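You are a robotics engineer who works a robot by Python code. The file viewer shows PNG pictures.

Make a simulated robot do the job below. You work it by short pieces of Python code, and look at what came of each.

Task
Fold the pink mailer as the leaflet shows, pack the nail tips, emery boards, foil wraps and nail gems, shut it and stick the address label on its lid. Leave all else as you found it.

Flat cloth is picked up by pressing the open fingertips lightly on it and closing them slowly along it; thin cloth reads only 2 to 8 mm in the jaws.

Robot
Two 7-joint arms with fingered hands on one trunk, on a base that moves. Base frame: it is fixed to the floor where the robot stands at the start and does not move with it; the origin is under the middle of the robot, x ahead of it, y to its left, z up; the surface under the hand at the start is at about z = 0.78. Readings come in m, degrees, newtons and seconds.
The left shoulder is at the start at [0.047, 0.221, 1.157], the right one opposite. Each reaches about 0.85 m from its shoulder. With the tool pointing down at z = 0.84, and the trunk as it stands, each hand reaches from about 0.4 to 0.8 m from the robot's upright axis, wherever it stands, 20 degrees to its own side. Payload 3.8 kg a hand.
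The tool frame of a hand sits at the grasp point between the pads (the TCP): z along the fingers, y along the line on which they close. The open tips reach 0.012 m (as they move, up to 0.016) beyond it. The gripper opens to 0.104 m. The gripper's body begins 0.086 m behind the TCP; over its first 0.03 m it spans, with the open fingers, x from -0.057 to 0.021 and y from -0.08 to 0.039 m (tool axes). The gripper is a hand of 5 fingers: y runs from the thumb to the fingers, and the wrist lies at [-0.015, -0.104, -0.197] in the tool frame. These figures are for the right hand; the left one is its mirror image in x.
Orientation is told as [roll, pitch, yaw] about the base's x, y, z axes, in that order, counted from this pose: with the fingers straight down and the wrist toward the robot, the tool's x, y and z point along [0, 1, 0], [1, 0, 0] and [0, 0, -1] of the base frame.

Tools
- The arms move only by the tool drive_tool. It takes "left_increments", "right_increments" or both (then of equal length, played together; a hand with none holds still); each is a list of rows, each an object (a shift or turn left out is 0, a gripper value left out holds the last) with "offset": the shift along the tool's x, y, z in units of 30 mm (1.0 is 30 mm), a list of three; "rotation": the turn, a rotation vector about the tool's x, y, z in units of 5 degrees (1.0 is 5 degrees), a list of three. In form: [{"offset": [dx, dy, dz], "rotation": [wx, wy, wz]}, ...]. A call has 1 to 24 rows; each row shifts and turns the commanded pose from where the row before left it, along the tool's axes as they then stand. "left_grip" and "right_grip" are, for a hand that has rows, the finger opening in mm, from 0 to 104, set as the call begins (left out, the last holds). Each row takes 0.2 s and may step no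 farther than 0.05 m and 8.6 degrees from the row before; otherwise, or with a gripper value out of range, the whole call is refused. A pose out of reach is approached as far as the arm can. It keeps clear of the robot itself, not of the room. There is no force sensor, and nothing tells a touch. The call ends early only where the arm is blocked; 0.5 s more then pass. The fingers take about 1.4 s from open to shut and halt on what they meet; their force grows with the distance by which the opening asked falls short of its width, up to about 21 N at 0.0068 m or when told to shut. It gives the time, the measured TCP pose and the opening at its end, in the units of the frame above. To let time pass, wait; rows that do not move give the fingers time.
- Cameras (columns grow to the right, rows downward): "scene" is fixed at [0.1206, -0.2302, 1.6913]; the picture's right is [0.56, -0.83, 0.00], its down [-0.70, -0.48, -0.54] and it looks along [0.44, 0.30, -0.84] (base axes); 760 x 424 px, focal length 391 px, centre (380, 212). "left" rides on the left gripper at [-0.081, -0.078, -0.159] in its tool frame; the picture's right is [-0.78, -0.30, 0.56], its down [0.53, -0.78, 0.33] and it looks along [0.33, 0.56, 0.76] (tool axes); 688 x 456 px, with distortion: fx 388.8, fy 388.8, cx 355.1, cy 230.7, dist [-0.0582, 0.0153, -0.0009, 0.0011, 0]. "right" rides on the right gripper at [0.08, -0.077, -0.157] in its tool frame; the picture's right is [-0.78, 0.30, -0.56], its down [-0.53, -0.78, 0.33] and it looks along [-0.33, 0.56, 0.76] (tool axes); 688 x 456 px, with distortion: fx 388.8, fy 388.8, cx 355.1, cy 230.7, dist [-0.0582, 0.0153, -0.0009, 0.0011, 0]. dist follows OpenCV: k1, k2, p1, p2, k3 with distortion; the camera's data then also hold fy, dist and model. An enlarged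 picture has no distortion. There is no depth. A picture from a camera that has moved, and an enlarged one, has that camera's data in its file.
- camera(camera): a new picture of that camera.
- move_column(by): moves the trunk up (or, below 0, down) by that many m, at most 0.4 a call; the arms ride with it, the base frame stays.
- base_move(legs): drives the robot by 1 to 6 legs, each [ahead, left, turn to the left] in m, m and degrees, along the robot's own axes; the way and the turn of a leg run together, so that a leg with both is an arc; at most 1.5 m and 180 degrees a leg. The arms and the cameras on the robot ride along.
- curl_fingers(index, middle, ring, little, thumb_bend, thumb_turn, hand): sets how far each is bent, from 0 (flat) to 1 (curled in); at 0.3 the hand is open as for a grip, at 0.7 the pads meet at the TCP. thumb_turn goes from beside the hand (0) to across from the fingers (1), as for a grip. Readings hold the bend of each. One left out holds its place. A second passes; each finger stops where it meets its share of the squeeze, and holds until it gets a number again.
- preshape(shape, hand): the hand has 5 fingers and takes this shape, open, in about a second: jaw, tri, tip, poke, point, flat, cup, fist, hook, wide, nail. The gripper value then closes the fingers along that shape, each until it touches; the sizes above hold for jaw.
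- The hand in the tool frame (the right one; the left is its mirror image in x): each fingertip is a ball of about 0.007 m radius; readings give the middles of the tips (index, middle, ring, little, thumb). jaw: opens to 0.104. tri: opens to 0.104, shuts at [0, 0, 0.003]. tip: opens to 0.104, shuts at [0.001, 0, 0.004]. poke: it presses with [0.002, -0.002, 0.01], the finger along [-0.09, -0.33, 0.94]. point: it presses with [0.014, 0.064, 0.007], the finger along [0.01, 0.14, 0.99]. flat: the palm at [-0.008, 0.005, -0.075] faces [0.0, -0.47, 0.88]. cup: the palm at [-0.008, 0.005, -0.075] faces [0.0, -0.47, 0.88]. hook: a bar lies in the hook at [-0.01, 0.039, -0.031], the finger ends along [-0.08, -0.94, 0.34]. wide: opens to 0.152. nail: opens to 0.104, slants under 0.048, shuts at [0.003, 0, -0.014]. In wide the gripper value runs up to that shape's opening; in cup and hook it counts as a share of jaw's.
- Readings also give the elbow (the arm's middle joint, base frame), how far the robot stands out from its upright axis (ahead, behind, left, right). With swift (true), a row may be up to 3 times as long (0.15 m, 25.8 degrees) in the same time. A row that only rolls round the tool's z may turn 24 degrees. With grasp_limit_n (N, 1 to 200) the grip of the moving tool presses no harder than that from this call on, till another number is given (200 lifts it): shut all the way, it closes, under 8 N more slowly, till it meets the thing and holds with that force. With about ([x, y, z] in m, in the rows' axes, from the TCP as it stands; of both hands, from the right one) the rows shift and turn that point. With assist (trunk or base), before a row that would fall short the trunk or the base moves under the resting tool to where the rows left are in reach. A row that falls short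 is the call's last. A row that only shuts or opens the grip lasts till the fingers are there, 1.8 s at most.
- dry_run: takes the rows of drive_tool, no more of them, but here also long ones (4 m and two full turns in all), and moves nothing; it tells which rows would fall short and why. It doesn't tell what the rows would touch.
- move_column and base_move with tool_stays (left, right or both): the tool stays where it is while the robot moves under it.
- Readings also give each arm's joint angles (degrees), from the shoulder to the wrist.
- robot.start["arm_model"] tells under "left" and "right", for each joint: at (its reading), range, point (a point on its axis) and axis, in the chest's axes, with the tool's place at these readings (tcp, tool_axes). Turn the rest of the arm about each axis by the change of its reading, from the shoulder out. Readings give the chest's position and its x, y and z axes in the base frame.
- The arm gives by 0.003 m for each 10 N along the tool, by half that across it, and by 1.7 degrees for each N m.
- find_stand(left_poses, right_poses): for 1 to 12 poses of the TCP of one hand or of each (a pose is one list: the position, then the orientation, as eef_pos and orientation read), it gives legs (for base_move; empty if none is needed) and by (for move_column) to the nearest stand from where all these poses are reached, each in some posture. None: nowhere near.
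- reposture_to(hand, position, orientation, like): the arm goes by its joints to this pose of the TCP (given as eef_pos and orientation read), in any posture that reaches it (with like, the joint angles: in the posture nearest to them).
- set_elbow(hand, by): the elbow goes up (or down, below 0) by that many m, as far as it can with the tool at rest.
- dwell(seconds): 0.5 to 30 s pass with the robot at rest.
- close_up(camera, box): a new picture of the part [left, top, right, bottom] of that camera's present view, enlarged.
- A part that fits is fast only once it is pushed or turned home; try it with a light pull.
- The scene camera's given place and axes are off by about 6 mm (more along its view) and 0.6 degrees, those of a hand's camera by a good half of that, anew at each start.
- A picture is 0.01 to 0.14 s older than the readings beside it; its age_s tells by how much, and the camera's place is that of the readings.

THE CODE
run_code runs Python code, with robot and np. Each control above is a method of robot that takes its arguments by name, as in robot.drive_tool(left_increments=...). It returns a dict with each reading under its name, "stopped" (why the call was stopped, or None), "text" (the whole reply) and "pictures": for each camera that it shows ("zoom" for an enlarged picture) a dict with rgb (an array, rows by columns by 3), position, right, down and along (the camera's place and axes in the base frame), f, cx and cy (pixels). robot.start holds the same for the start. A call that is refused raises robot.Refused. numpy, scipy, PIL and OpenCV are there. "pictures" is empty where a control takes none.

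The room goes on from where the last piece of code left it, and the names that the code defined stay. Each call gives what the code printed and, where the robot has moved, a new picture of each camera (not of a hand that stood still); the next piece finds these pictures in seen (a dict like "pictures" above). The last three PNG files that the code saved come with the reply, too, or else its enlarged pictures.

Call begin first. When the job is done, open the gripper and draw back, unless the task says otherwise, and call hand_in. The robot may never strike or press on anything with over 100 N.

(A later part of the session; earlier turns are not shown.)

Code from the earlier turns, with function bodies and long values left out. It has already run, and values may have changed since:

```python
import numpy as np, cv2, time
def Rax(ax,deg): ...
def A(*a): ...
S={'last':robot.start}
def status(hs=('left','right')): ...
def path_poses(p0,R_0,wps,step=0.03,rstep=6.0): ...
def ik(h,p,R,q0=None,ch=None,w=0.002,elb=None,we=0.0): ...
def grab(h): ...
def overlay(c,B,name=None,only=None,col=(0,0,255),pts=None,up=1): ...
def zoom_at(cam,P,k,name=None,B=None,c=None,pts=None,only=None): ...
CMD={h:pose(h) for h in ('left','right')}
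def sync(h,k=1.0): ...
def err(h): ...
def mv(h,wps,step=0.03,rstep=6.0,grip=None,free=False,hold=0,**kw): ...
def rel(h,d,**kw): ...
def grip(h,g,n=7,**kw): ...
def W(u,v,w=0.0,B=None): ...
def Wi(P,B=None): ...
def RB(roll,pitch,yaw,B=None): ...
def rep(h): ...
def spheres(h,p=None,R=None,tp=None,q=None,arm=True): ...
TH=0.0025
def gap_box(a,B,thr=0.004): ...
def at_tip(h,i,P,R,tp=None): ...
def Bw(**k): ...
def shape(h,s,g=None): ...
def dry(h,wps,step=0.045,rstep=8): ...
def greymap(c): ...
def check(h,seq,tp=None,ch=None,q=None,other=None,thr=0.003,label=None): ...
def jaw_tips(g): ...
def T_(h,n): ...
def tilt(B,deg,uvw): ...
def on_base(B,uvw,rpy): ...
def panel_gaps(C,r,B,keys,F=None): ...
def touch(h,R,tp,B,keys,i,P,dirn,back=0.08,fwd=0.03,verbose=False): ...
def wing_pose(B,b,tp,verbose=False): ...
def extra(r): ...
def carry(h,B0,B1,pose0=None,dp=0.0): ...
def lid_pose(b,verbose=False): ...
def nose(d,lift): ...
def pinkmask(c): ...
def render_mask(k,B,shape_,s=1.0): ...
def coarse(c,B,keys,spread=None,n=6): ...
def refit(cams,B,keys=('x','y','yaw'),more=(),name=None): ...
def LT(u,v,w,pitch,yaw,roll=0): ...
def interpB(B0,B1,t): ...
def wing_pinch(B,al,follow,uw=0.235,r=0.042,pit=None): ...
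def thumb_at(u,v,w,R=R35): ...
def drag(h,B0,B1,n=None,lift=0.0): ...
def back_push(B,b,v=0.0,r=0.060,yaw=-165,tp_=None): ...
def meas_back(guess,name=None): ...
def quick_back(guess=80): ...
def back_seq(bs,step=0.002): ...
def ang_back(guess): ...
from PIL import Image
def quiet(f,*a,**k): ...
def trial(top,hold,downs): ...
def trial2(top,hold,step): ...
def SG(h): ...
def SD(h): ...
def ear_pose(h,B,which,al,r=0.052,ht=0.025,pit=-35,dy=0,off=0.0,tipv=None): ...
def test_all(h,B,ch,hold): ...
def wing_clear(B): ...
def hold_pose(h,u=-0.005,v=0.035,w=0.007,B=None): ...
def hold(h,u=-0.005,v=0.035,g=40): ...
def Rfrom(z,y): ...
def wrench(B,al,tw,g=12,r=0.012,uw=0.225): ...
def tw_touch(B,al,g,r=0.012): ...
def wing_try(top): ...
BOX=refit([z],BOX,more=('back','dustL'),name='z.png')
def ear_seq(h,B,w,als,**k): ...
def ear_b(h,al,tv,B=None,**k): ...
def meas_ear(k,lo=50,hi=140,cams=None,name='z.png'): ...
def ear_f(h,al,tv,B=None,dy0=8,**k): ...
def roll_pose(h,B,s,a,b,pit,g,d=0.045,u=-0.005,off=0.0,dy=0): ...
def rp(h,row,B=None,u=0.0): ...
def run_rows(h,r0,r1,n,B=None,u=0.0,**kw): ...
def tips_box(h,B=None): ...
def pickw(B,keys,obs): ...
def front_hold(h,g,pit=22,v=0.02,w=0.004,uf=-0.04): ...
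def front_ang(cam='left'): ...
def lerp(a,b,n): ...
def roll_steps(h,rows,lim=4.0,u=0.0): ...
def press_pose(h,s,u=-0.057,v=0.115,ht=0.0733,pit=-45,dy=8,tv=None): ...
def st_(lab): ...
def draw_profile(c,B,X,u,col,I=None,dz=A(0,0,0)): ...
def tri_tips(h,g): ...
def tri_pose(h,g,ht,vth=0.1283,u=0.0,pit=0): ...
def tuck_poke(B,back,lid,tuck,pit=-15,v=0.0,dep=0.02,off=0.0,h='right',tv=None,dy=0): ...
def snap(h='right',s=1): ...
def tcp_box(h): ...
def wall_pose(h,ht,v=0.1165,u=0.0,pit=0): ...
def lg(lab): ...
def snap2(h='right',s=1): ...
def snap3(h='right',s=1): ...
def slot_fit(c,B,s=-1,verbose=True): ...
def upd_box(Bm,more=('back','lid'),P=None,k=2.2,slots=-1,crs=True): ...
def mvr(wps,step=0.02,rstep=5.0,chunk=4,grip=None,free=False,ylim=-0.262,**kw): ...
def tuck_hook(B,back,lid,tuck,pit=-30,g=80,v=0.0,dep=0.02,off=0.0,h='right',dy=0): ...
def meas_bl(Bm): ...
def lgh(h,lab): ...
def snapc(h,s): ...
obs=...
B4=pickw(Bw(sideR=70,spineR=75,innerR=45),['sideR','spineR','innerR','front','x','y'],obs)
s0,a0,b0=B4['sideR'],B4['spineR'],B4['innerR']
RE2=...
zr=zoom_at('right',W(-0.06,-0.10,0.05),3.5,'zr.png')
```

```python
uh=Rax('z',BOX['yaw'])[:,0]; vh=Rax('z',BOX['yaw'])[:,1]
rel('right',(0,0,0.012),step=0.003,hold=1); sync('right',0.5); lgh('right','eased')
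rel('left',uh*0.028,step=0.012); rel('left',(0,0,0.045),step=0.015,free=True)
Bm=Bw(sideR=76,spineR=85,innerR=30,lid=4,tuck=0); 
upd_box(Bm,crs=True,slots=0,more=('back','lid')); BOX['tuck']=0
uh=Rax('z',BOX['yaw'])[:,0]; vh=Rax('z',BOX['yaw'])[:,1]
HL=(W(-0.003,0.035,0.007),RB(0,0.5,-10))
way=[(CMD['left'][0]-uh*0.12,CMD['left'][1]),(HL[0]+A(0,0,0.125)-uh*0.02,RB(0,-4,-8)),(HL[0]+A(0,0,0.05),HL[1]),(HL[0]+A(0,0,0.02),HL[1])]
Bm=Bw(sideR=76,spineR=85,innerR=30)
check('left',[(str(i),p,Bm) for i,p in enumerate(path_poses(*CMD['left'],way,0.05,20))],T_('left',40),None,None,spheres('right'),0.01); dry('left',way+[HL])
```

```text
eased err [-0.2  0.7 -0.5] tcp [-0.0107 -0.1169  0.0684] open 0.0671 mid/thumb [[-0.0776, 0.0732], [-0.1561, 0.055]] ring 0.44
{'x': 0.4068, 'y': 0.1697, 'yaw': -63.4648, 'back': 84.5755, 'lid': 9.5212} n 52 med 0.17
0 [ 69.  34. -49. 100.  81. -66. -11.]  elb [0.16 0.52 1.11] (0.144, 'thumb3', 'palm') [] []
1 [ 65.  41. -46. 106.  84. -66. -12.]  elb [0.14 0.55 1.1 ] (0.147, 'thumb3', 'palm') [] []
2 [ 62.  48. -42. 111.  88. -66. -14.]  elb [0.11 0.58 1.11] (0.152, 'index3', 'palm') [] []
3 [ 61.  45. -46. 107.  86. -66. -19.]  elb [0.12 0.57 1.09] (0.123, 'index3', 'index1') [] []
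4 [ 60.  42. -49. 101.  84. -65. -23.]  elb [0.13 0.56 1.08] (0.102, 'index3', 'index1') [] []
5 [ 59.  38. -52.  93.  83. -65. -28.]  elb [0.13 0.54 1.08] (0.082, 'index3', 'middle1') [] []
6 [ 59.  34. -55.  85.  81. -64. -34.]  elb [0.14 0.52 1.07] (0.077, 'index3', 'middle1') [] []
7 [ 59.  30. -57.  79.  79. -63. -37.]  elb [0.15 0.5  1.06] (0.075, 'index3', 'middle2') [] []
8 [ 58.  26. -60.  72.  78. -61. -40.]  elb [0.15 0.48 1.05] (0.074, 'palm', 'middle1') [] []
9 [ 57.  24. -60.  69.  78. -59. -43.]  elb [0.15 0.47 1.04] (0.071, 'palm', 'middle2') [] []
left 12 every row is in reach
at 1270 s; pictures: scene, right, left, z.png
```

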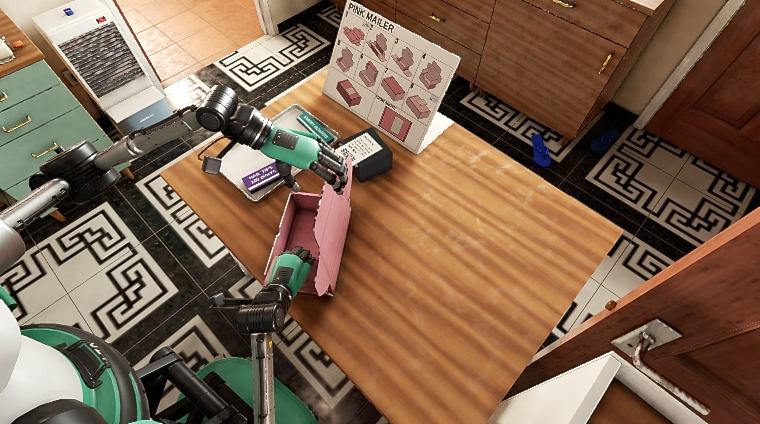

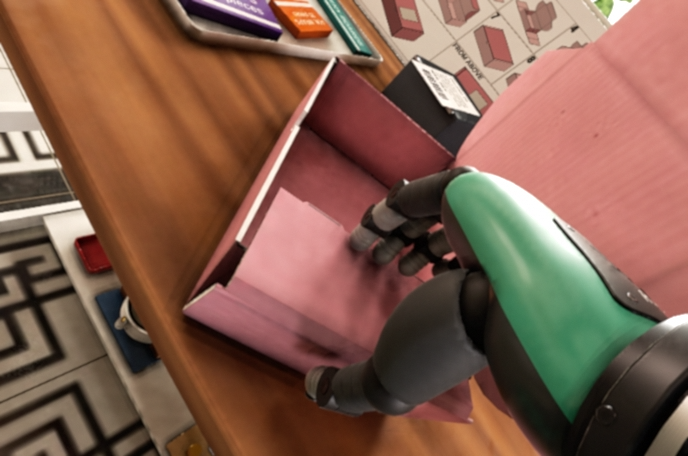

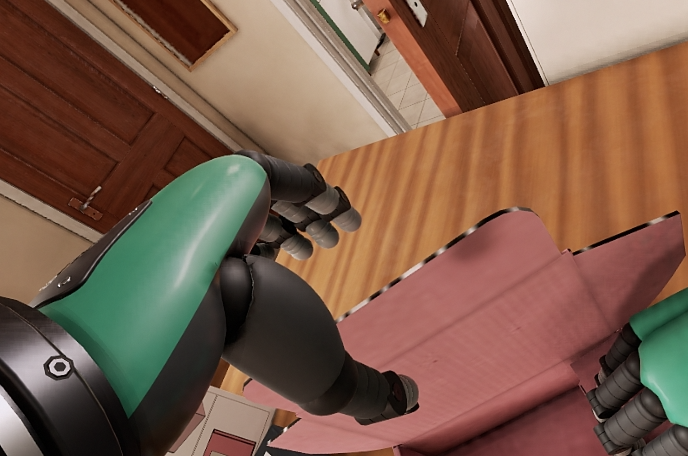

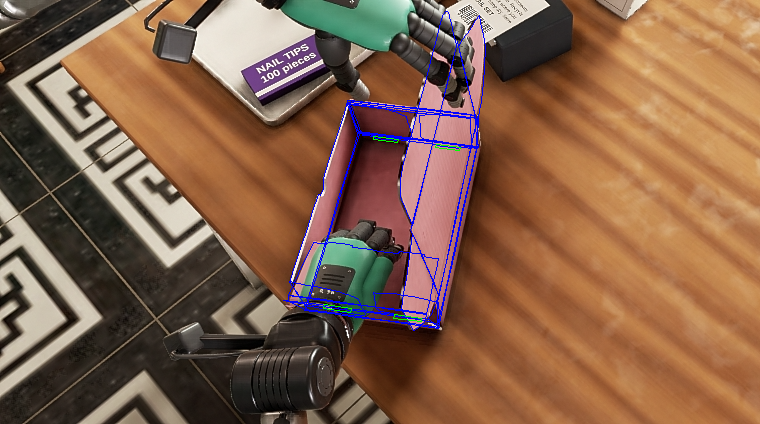

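```python
BOX['back']=88; BOX['lid']=6
mv('left',way[0],grip=40); mv('left',way[1:],step=0.025,free=True); mv('left',HL,step=0.004); rep('left')
upd_box(Bw(sideR=76,spineR=85,innerR=30),crs=False,slots=0,more=())
def ft_pose(h,f,t,u=0.0):
    """jaw with the middle tip at f=(|v|,h) and the thumb tip at t=(|v|,h)"""
    d=A(f)-A(t); g=np.linalg.norm(d)*1000-15; pit=-np.degrees(np.arctan2(d[1],-d[0]))
    R=RB(0,pit,-90*SG(h)); T=T_(h,g); P=W(u,SG(h)*(f[0]+t[0])/2,(f[1]+t[1])/2)
    return (P-R@((T[1]+T[4])/2*A(0,1,1)),R),g
def ft_steps(h,rows,u=-0.008,lim=4.5,**kw):
    for f,t in rows:
        tg,g=ft_pose(h,f,t,u); mv(h,tg,step=0.004,rstep=2.5,grip=float(g),hold=1,**kw); lgh(h,'g%.0f'%g)
        if err(h)[0][2]>lim: print('resists'); return False
    return True
ft_steps('right',[((0.074,0.076),(0.147,0.054)),((0.068,0.074),(0.138,0.053)),((0.062,0.072),(0.130,0.052)),((0.062,0.064),(0.1285,0.049)),((0.065,0.054),(0.1285,0.045))],grasp_limit_n=10)
zr=zoom_at('right',W(-0.06,-0.10,0.05),3.5,'zr.png'); zl=grab('left'); overlay(zl,Bw(sideR=90,spineR=85,innerR=40),'zl.png',only=['base','back','innerR'])
```

```text
left err mm [0.4 0.4 4.6] deg [-0.4 -0.3  0.2] bend [0.55, 0.55, 0.55, 0.54, 0.54, 1.0] J [55.2, 23.1, -59.9, 66.6, 77.8, -56.9, -45.1] elb [0.1462, 0.4677, 1.0362]
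{'x': 0.412, 'y': 0.1698, 'yaw': -63.7848} n 52 med 1.09
g61 err [ 1.   1.6 -0.1] tcp [-0.009 -0.11   0.068] open 0.0614 mid/thumb [[-0.0728, 0.0745], [-0.1463, 0.0539]] ring 0.46
g58 err [-0.5  0.8  0. ] tcp [-0.009  -0.1042  0.0666] open 0.0587 mid/thumb [[-0.0681, 0.0729], [-0.1405, 0.0525]] ring 0.48
g56 err [0.  0.6 1.5] tcp [-0.0086 -0.0969  0.0666] open 0.0556 mid/thumb [[-0.0619, 0.0733], [-0.1311, 0.0536]] ring 0.48
g53 err [-0.7  0.6 -0.6] tcp [-0.0089 -0.0966  0.0591] open 0.053 mid/thumb [[-0.0625, 0.0635], [-0.1317, 0.0491]] ring 0.49
g49 err [ 0.2 -0.9  1.9] tcp [-0.0071 -0.0977  0.0547] open 0.044 mid/thumb [[-0.0685, 0.0558], [-0.1262, 0.0477]] ring 0.57
at 1282 s; pictures: scene, right, left, z.png, zr.png, zl.png
```

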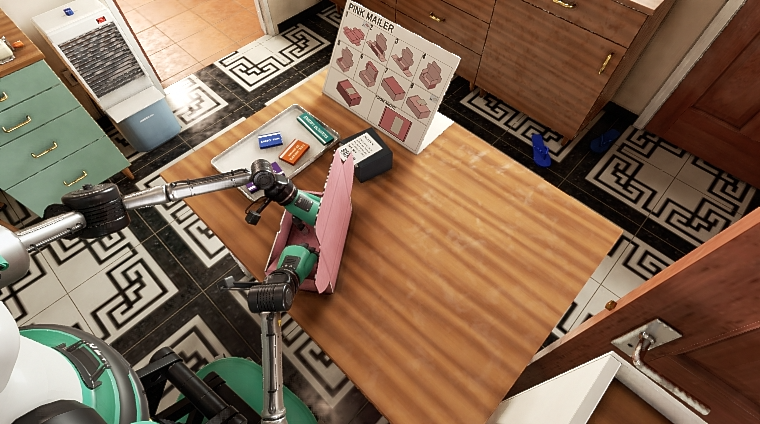

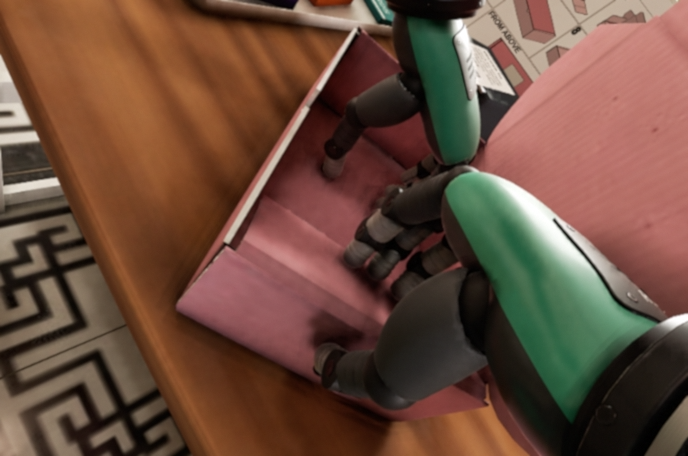

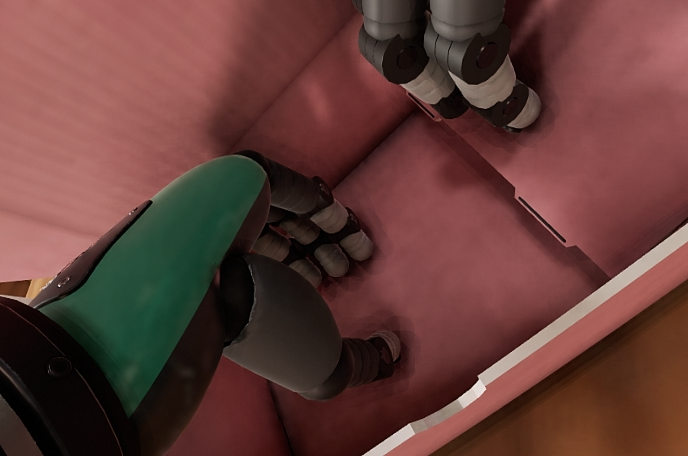

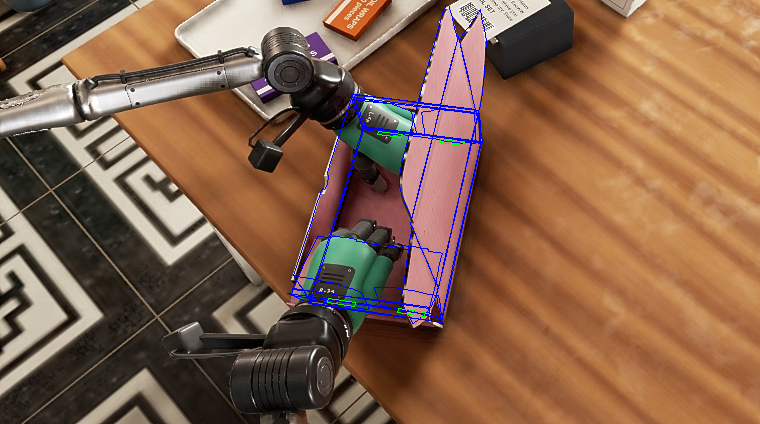

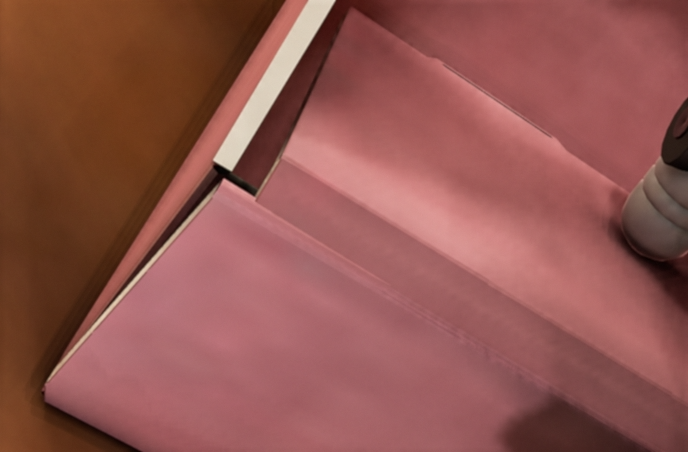

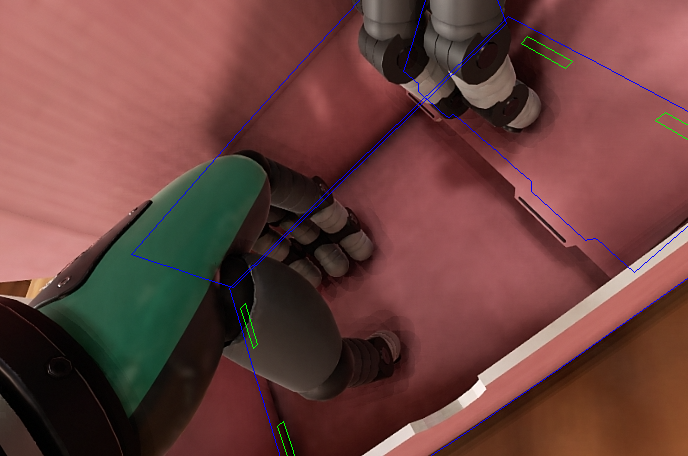

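```python
ims=[]
def snapt():
    z=zoom_at('left',W(-0.035,-0.10,0.0),3); ims.append(overlay(z,BOX,None,only=['none'])[40:420,100:560])
ok=ft_steps('right',[((0.068,0.044),(0.1285,0.040)),((0.073,0.034),(0.1285,0.034)),((0.079,0.026),(0.1285,0.029)),((0.085,0.020),(0.1285,0.025))],grasp_limit_n=12); snapt()
if ok:
    tg,g=ft_pose('right',(0.095,0.016),(0.1285,0.022),-0.008); mv('right',tg,step=0.002,grip=float(g),hold=2,grasp_limit_n=200); lgh('right','g%.0f'%g); snapt()
    tg,g=ft_pose('right',(0.104,0.016),(0.1285,0.0205),-0.008); mv('right',tg,step=0.002,grip=0,hold=4); lgh('right','shut'); snapt()
Image.fromarray(np.hstack(ims)).save('zl.png'); zr=zoom_at('right',W(-0.06,-0.10,0.05),3.5,'zr.png')
```

```text
g46 err [0.8 0.7 0.6] tcp [-0.0083 -0.0977  0.046 ] open 0.0465 mid/thumb [[-0.0671, 0.0447], [-0.1285, 0.0411]] ring 0.53
g41 err [0.5 0.3 1.9] tcp [-0.008  -0.1005  0.0393] open 0.0357 mid/thumb [[-0.075, 0.0366], [-0.128, 0.0367]] ring 0.59
g35 err [1.3 0.5 0.8] tcp [-0.0079 -0.1024  0.0318] open 0.0319 mid/thumb [[-0.0806, 0.0274], [-0.1259, 0.0297]] ring 0.6
g29 err [1.1 1.  2. ] tcp [-0.0084 -0.1053  0.028 ] open 0.0282 mid/thumb [[-0.0864, 0.0225], [-0.1255, 0.0286]] ring 0.61
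g19 err [2.1 1.4 2.8] tcp [-0.0083 -0.109   0.0254] open 0.0228 mid/thumb [[-0.0911, 0.0192], [-0.1261, 0.026]] ring 0.63
shut err [1.5 0.8 3.9] tcp [-0.008  -0.1143  0.0258] open 0.0208 mid/thumb [[-0.0996, 0.0205], [-0.1262, 0.0268]] ring 0.65
at 1291 s; pictures: scene, right, zl.png, zr.png
```

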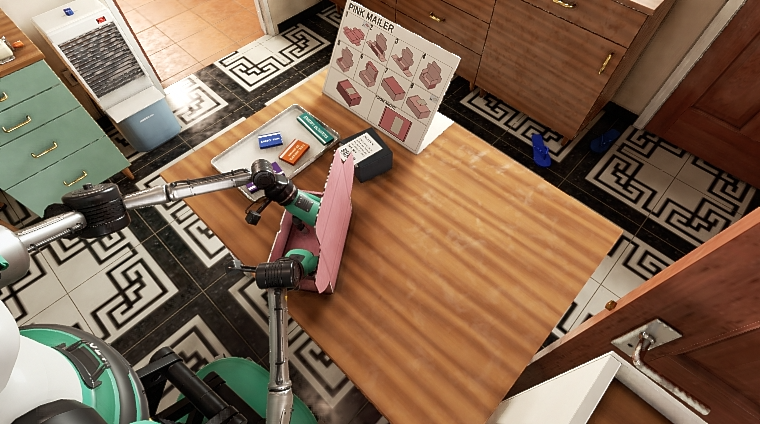

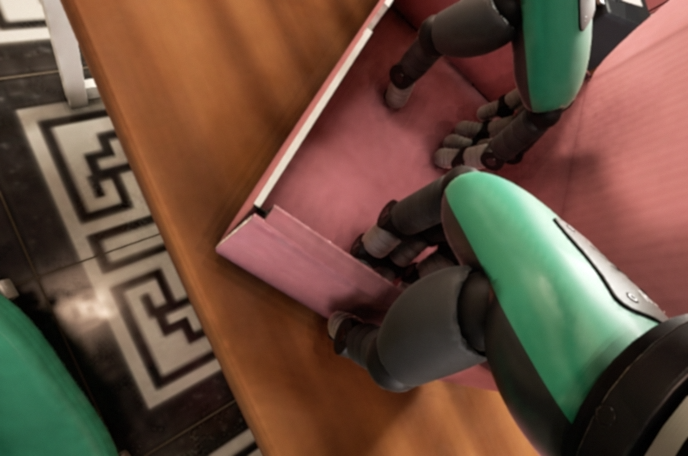

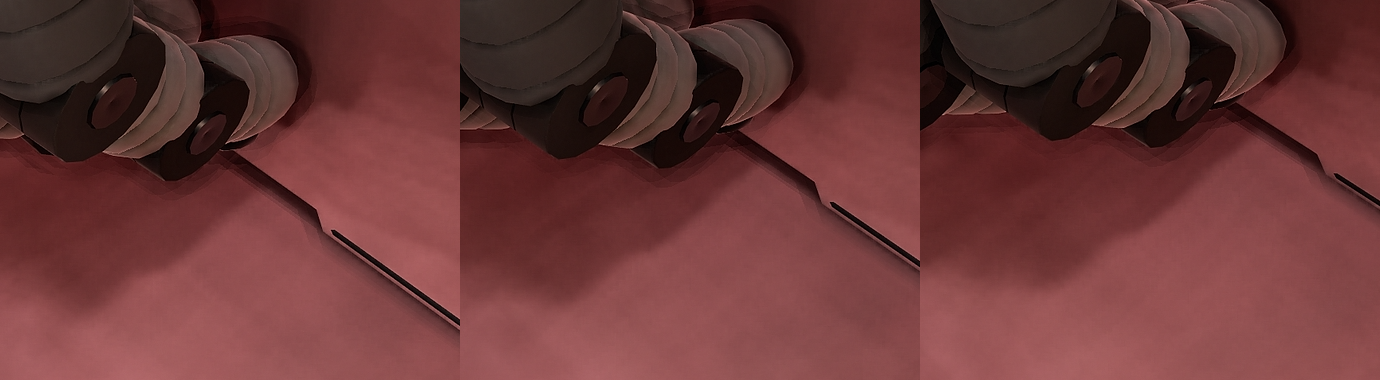

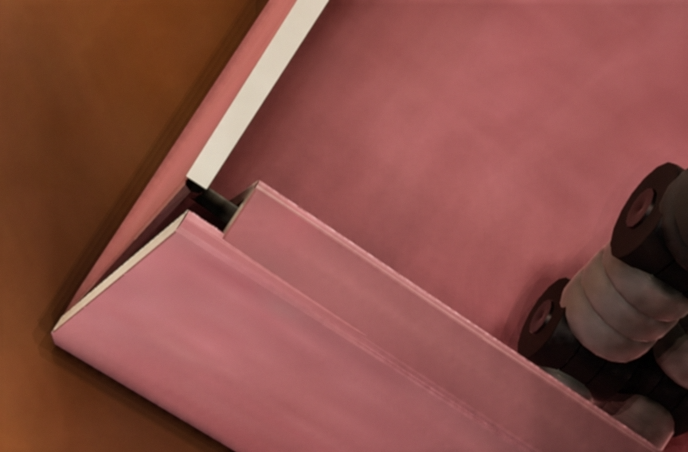

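```python
ims=[]
def snapt():
    z=zoom_at('left',W(-0.04,-0.108,0.0),4); ims.append(overlay(z,BOX,None,only=['none'])[40:420,150:610])
grip('right',0,3); lgh('right','wait'); snapt()
rel('right',(0,0,0.004),step=0.0015,hold=3); lgh('right','up4'); snapt()
if S['last']['right_opening']>0.0115:
    rel('right',A(0,0,0.002)-vh*0.002,step=0.0015,hold=3); lgh('right','up6')
snapt()
Image.fromarray(np.hstack(ims)).save('zl.png'); zr=zoom_at('right',W(-0.06,-0.10,0.05),3.5,'zr.png')
```

```text
wait err [1.2 0.7 3.7] tcp [-0.0081 -0.1146  0.0256] open 0.0205 mid/thumb [[-0.0999, 0.0202], [-0.1265, 0.0266]] ring 0.65
up4 err [0. 1. 0.] tcp [-0.0089 -0.1156  0.0259] open 0.0113 mid/thumb [[-0.105, 0.0212], [-0.1246, 0.0267]] ring 0.67
at 1293 s; pictures: scene, right, zl.png, zr.png
```

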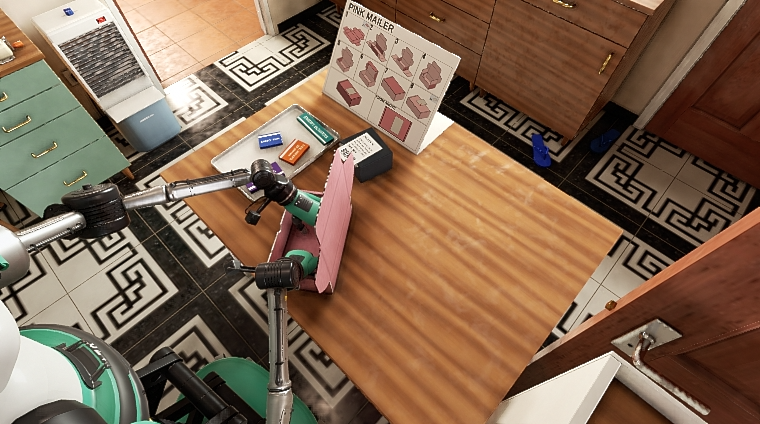

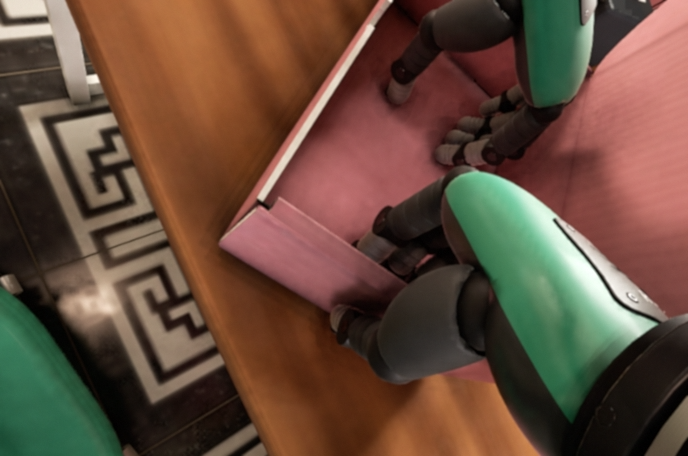

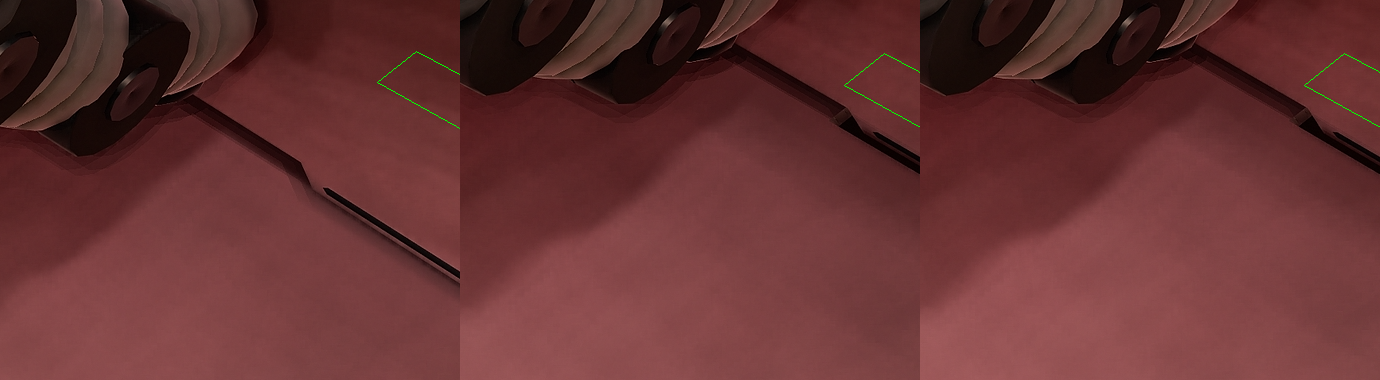

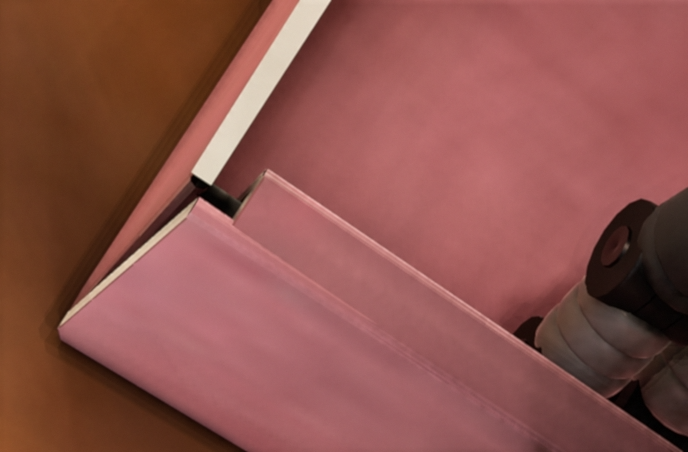

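```python
ims=[]
def snapt():
    z=zoom_at('left',W(-0.035,-0.11,0.0),7); ims.append(z['rgb'][40:420,150:610])
rel('right',A(0,0,-0.005),step=0.0015,hold=2,grip=0,grasp_limit_n=14); lgh('right','down'); snapt()
grip('right',0,3,grasp_limit_n=5); lgh('right','5N'); snapt()
grip('right',30,5,grasp_limit_n=200); lgh('right','open'); snapt()
Image.fromarray(np.hstack(ims)).save('zl.png'); zr=zoom_at('right',W(-0.06,-0.10,0.05),3.5,'zr.png')
```

```text
down err [0.8 0.5 4. ] tcp [-0.0081 -0.1151  0.0249] open 0.0096 mid/thumb [[-0.1058, 0.0199], [-0.1254, 0.024]] ring 0.68
5N err [0.3 2.2 3.1] tcp [-0.0098 -0.1148  0.024 ] open 0.0094 mid/thumb [[-0.1055, 0.019], [-0.128, 0.0236]] ring 0.66
open err [ 0.3  0.9 -0.5] tcp [-0.0086 -0.1153  0.0204] open 0.0282 mid/thumb [[-0.095, 0.012], [-0.1375, 0.0219]] ring 0.59
at 1298 s; pictures: scene, right, zl.png, zr.png
```

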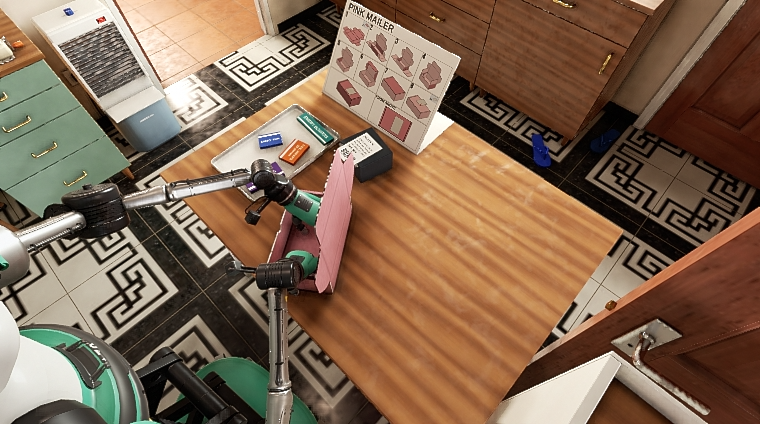

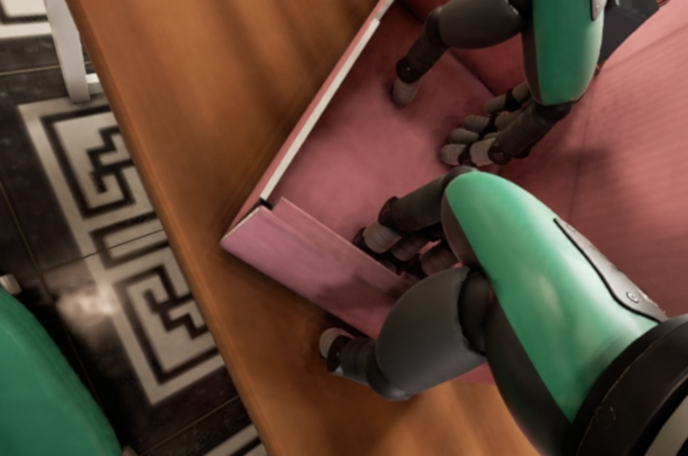

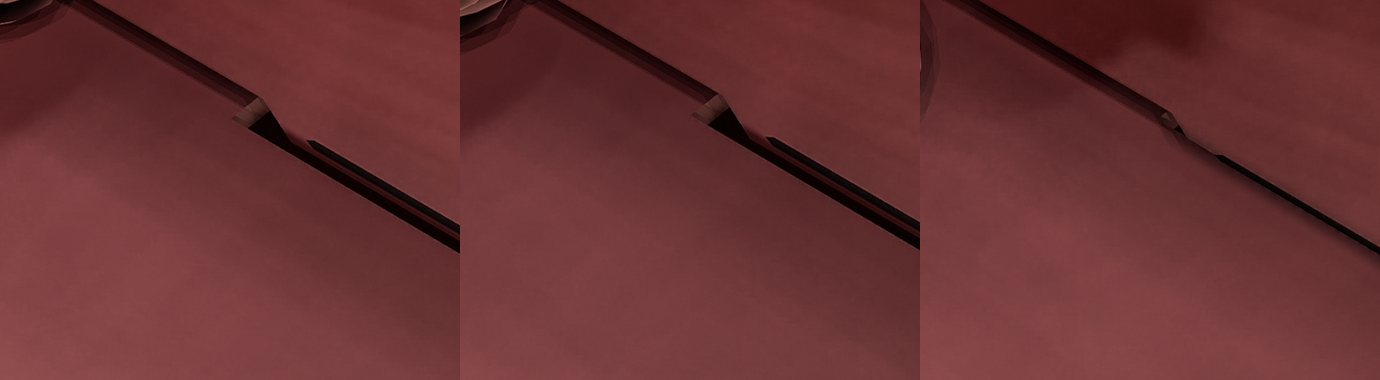

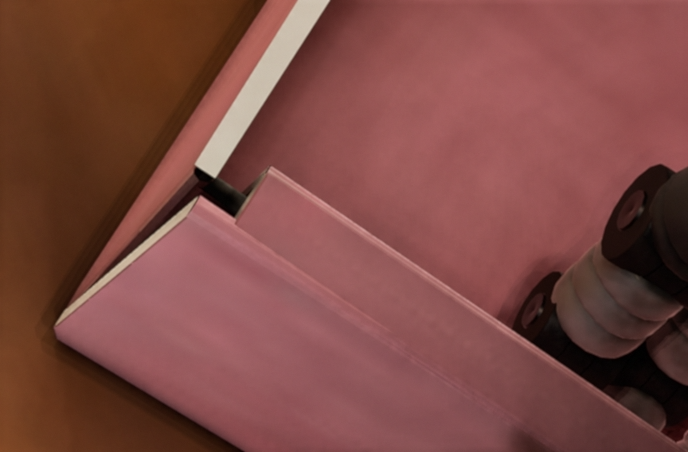

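```python
mvr([wall_pose('right',0.06,0.112,u=-0.008),wall_pose('right',0.105,0.114,u=-0.008)],step=0.012,grip=34,free=True,chunk=10)
BOX.update(sideR=90,spineR=85,innerR=95,fearR=90,bearR=90,dustR=0)
zl=zoom_at('left',W(0.0,-0.11,0.02),1.8,'zl.png')
mvr([(W(-0.01,-0.20,0.12),RB(0,-35,90))],free=True)
upd_box(BOX,crs=True,slots=0,more=('lid',))
uh=Rax('z',BOX['yaw'])[:,0]; vh=Rax('z',BOX['yaw'])[:,1]
def back_hold(h,uf,pit,v=0.02,g=30,w=0.004): return at_tip(h,1,W(uf,SG(h)*v,w),RB(0,pit,0),T_(h,g)[1])
for pit,uf in ((20,0.045),(26,0.04),(32,0.035),(32,0.025),(38,0.02)):
    tg=back_hold('left',uf,pit); q,e,er,pts=ik('left',*tg); a=spheres('left',*tg,tp=T_('left',30),q=q); print(pit,uf,q.round(0),round(e,4),gap_box(a,Bw(back=88,lid=0),0.03))
```

```text
elbow min y -0.1139 [-0.0017, -0.1139, 0.9289]
elbow min y -0.1994 [-0.2113, -0.1994, 0.9707]
{'x': 0.4175, 'y': 0.1749, 'yaw': -64.6349, 'lid': 4.2294} n 59 med 0.53
20 0.045 [ 66.   8. -69.  52.  65. -69. -24.] 0.0 ['base:index3(in) -3', 'back:ring1(out) -9', 'lid:palm(in) -13']
26 0.04 [ 68.   4. -72.  46.  64. -73. -24.] 0.0 ['base:index3(in) -3', 'back:index1(out) -9', 'lid:palm(out) -14', 'tuck:drum(in) 25']
32 0.035 [ 71.  -3. -73.  36.  64. -76. -26.] 0.0 ['base:middle2(in) -4', 'back:little1(in) -9', 'lid:palm(in) -15', 'tuck:drum(in) 4']
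32 0.025 [ 70.   1. -73.  41.  64. -77. -25.] 0.0 ['base:middle2(in) -4', 'back:index1(in) -10', 'lid:palm(in) -9', 'tuck:drum(in) 15']
38 0.02 [ 73.  -7. -75.  28.  64. -80. -28.] 0.0 ['base:middle2(in) -6', 'back:palm(in) -12', 'lid:palm(in) -12', 'tuck:drum(in) -6']
at 1303 s; pictures: scene, right, zl.png, z.png
```

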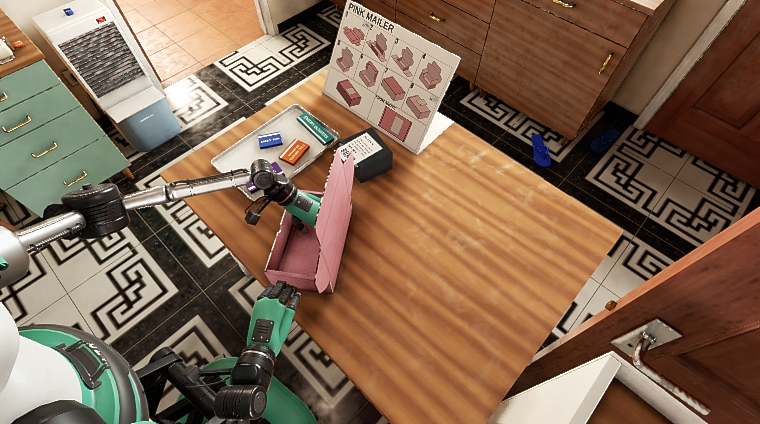

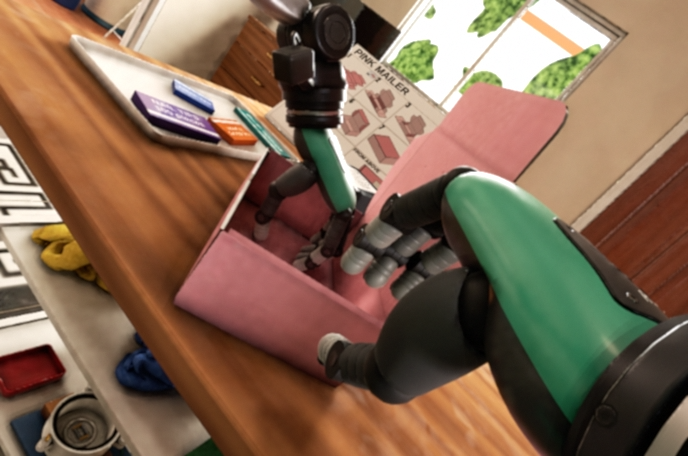

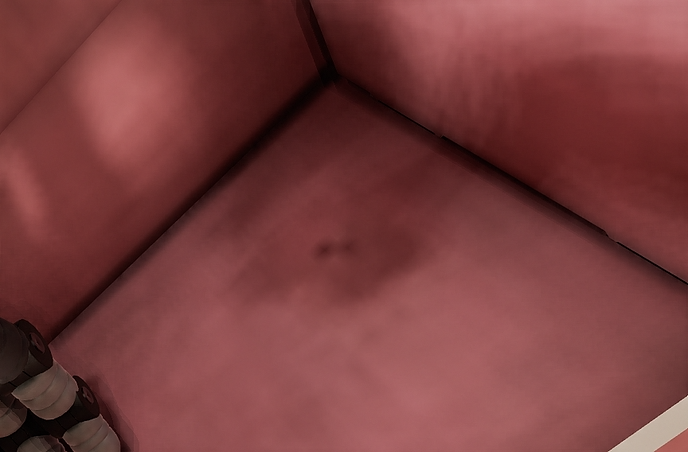

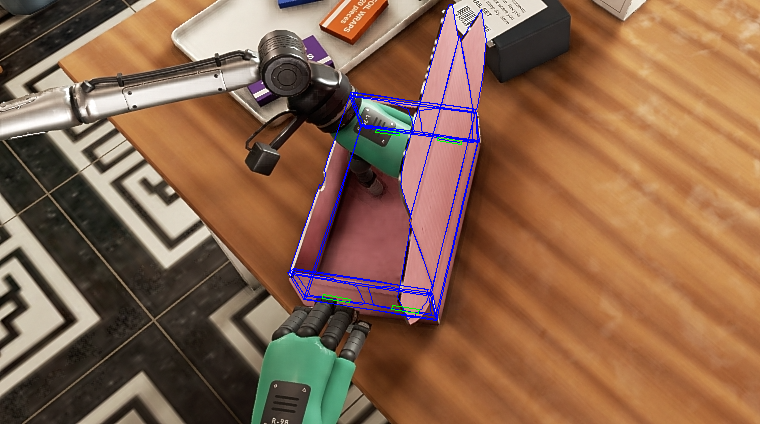

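```python
status()
print(BOX)
```

```text
left [0.4377, 0.1884, 0.7949] [0.2, 0.1, -73.4] open 0.0408 jaw J [55.3, 23.1, -59.9, 66.5, 77.8, -57.0, -45.1] elb [0.1477, 0.4676, 1.0341]
right [0.2271, 0.091, 0.904] [-0.1, -35.2, 26.4] open 0.0336 jaw J [-28.2, 31.5, -20.9, 143.7, -6.2, -29.9, 19.4] elb [-0.2113, -0.1994, 0.9707]
t 1302.6 stopped None base [-0.1203, 0.1602, -1.6] chest [-0.1265, 0.1633, 1.2054]
{'x': 0.4175014682778623, 'y': 0.17485828873735026, 'z': 0.7835, 'yaw': -64.63494664320086, 'scale': np.float64(1.0023729707538986), 'front': 89, 'back': 88, 'lid': 4.229388392165673, 'tuck': 0, 'fearL': 90, 'bearL': 90, 'dustL': -7, 'sideL': 90, 'innerL': 100, 'fearR': 90, 'bearR': 90, 'dustR': 0, 'sideR': 90, 'innerR': 95, 'spineL': 80, 'spineR': 85, 'roll': 0, 'pitch': 0}
at 1303 s; pictures: none, as the robot has not moved
```

```python
cs=grab('scene'); Image.fromarray(cs['rgb']).resize((1520,848),Image.BICUBIC).save('a.png')
cl=grab('left'); overlay(cl,BOX,'b.png',up=1.5)
cr=grab('right'); overlay(cr,BOX,'c.png',up=1.5)
```

```text
at 1303 s; pictures: a.png, b.png, c.png
```

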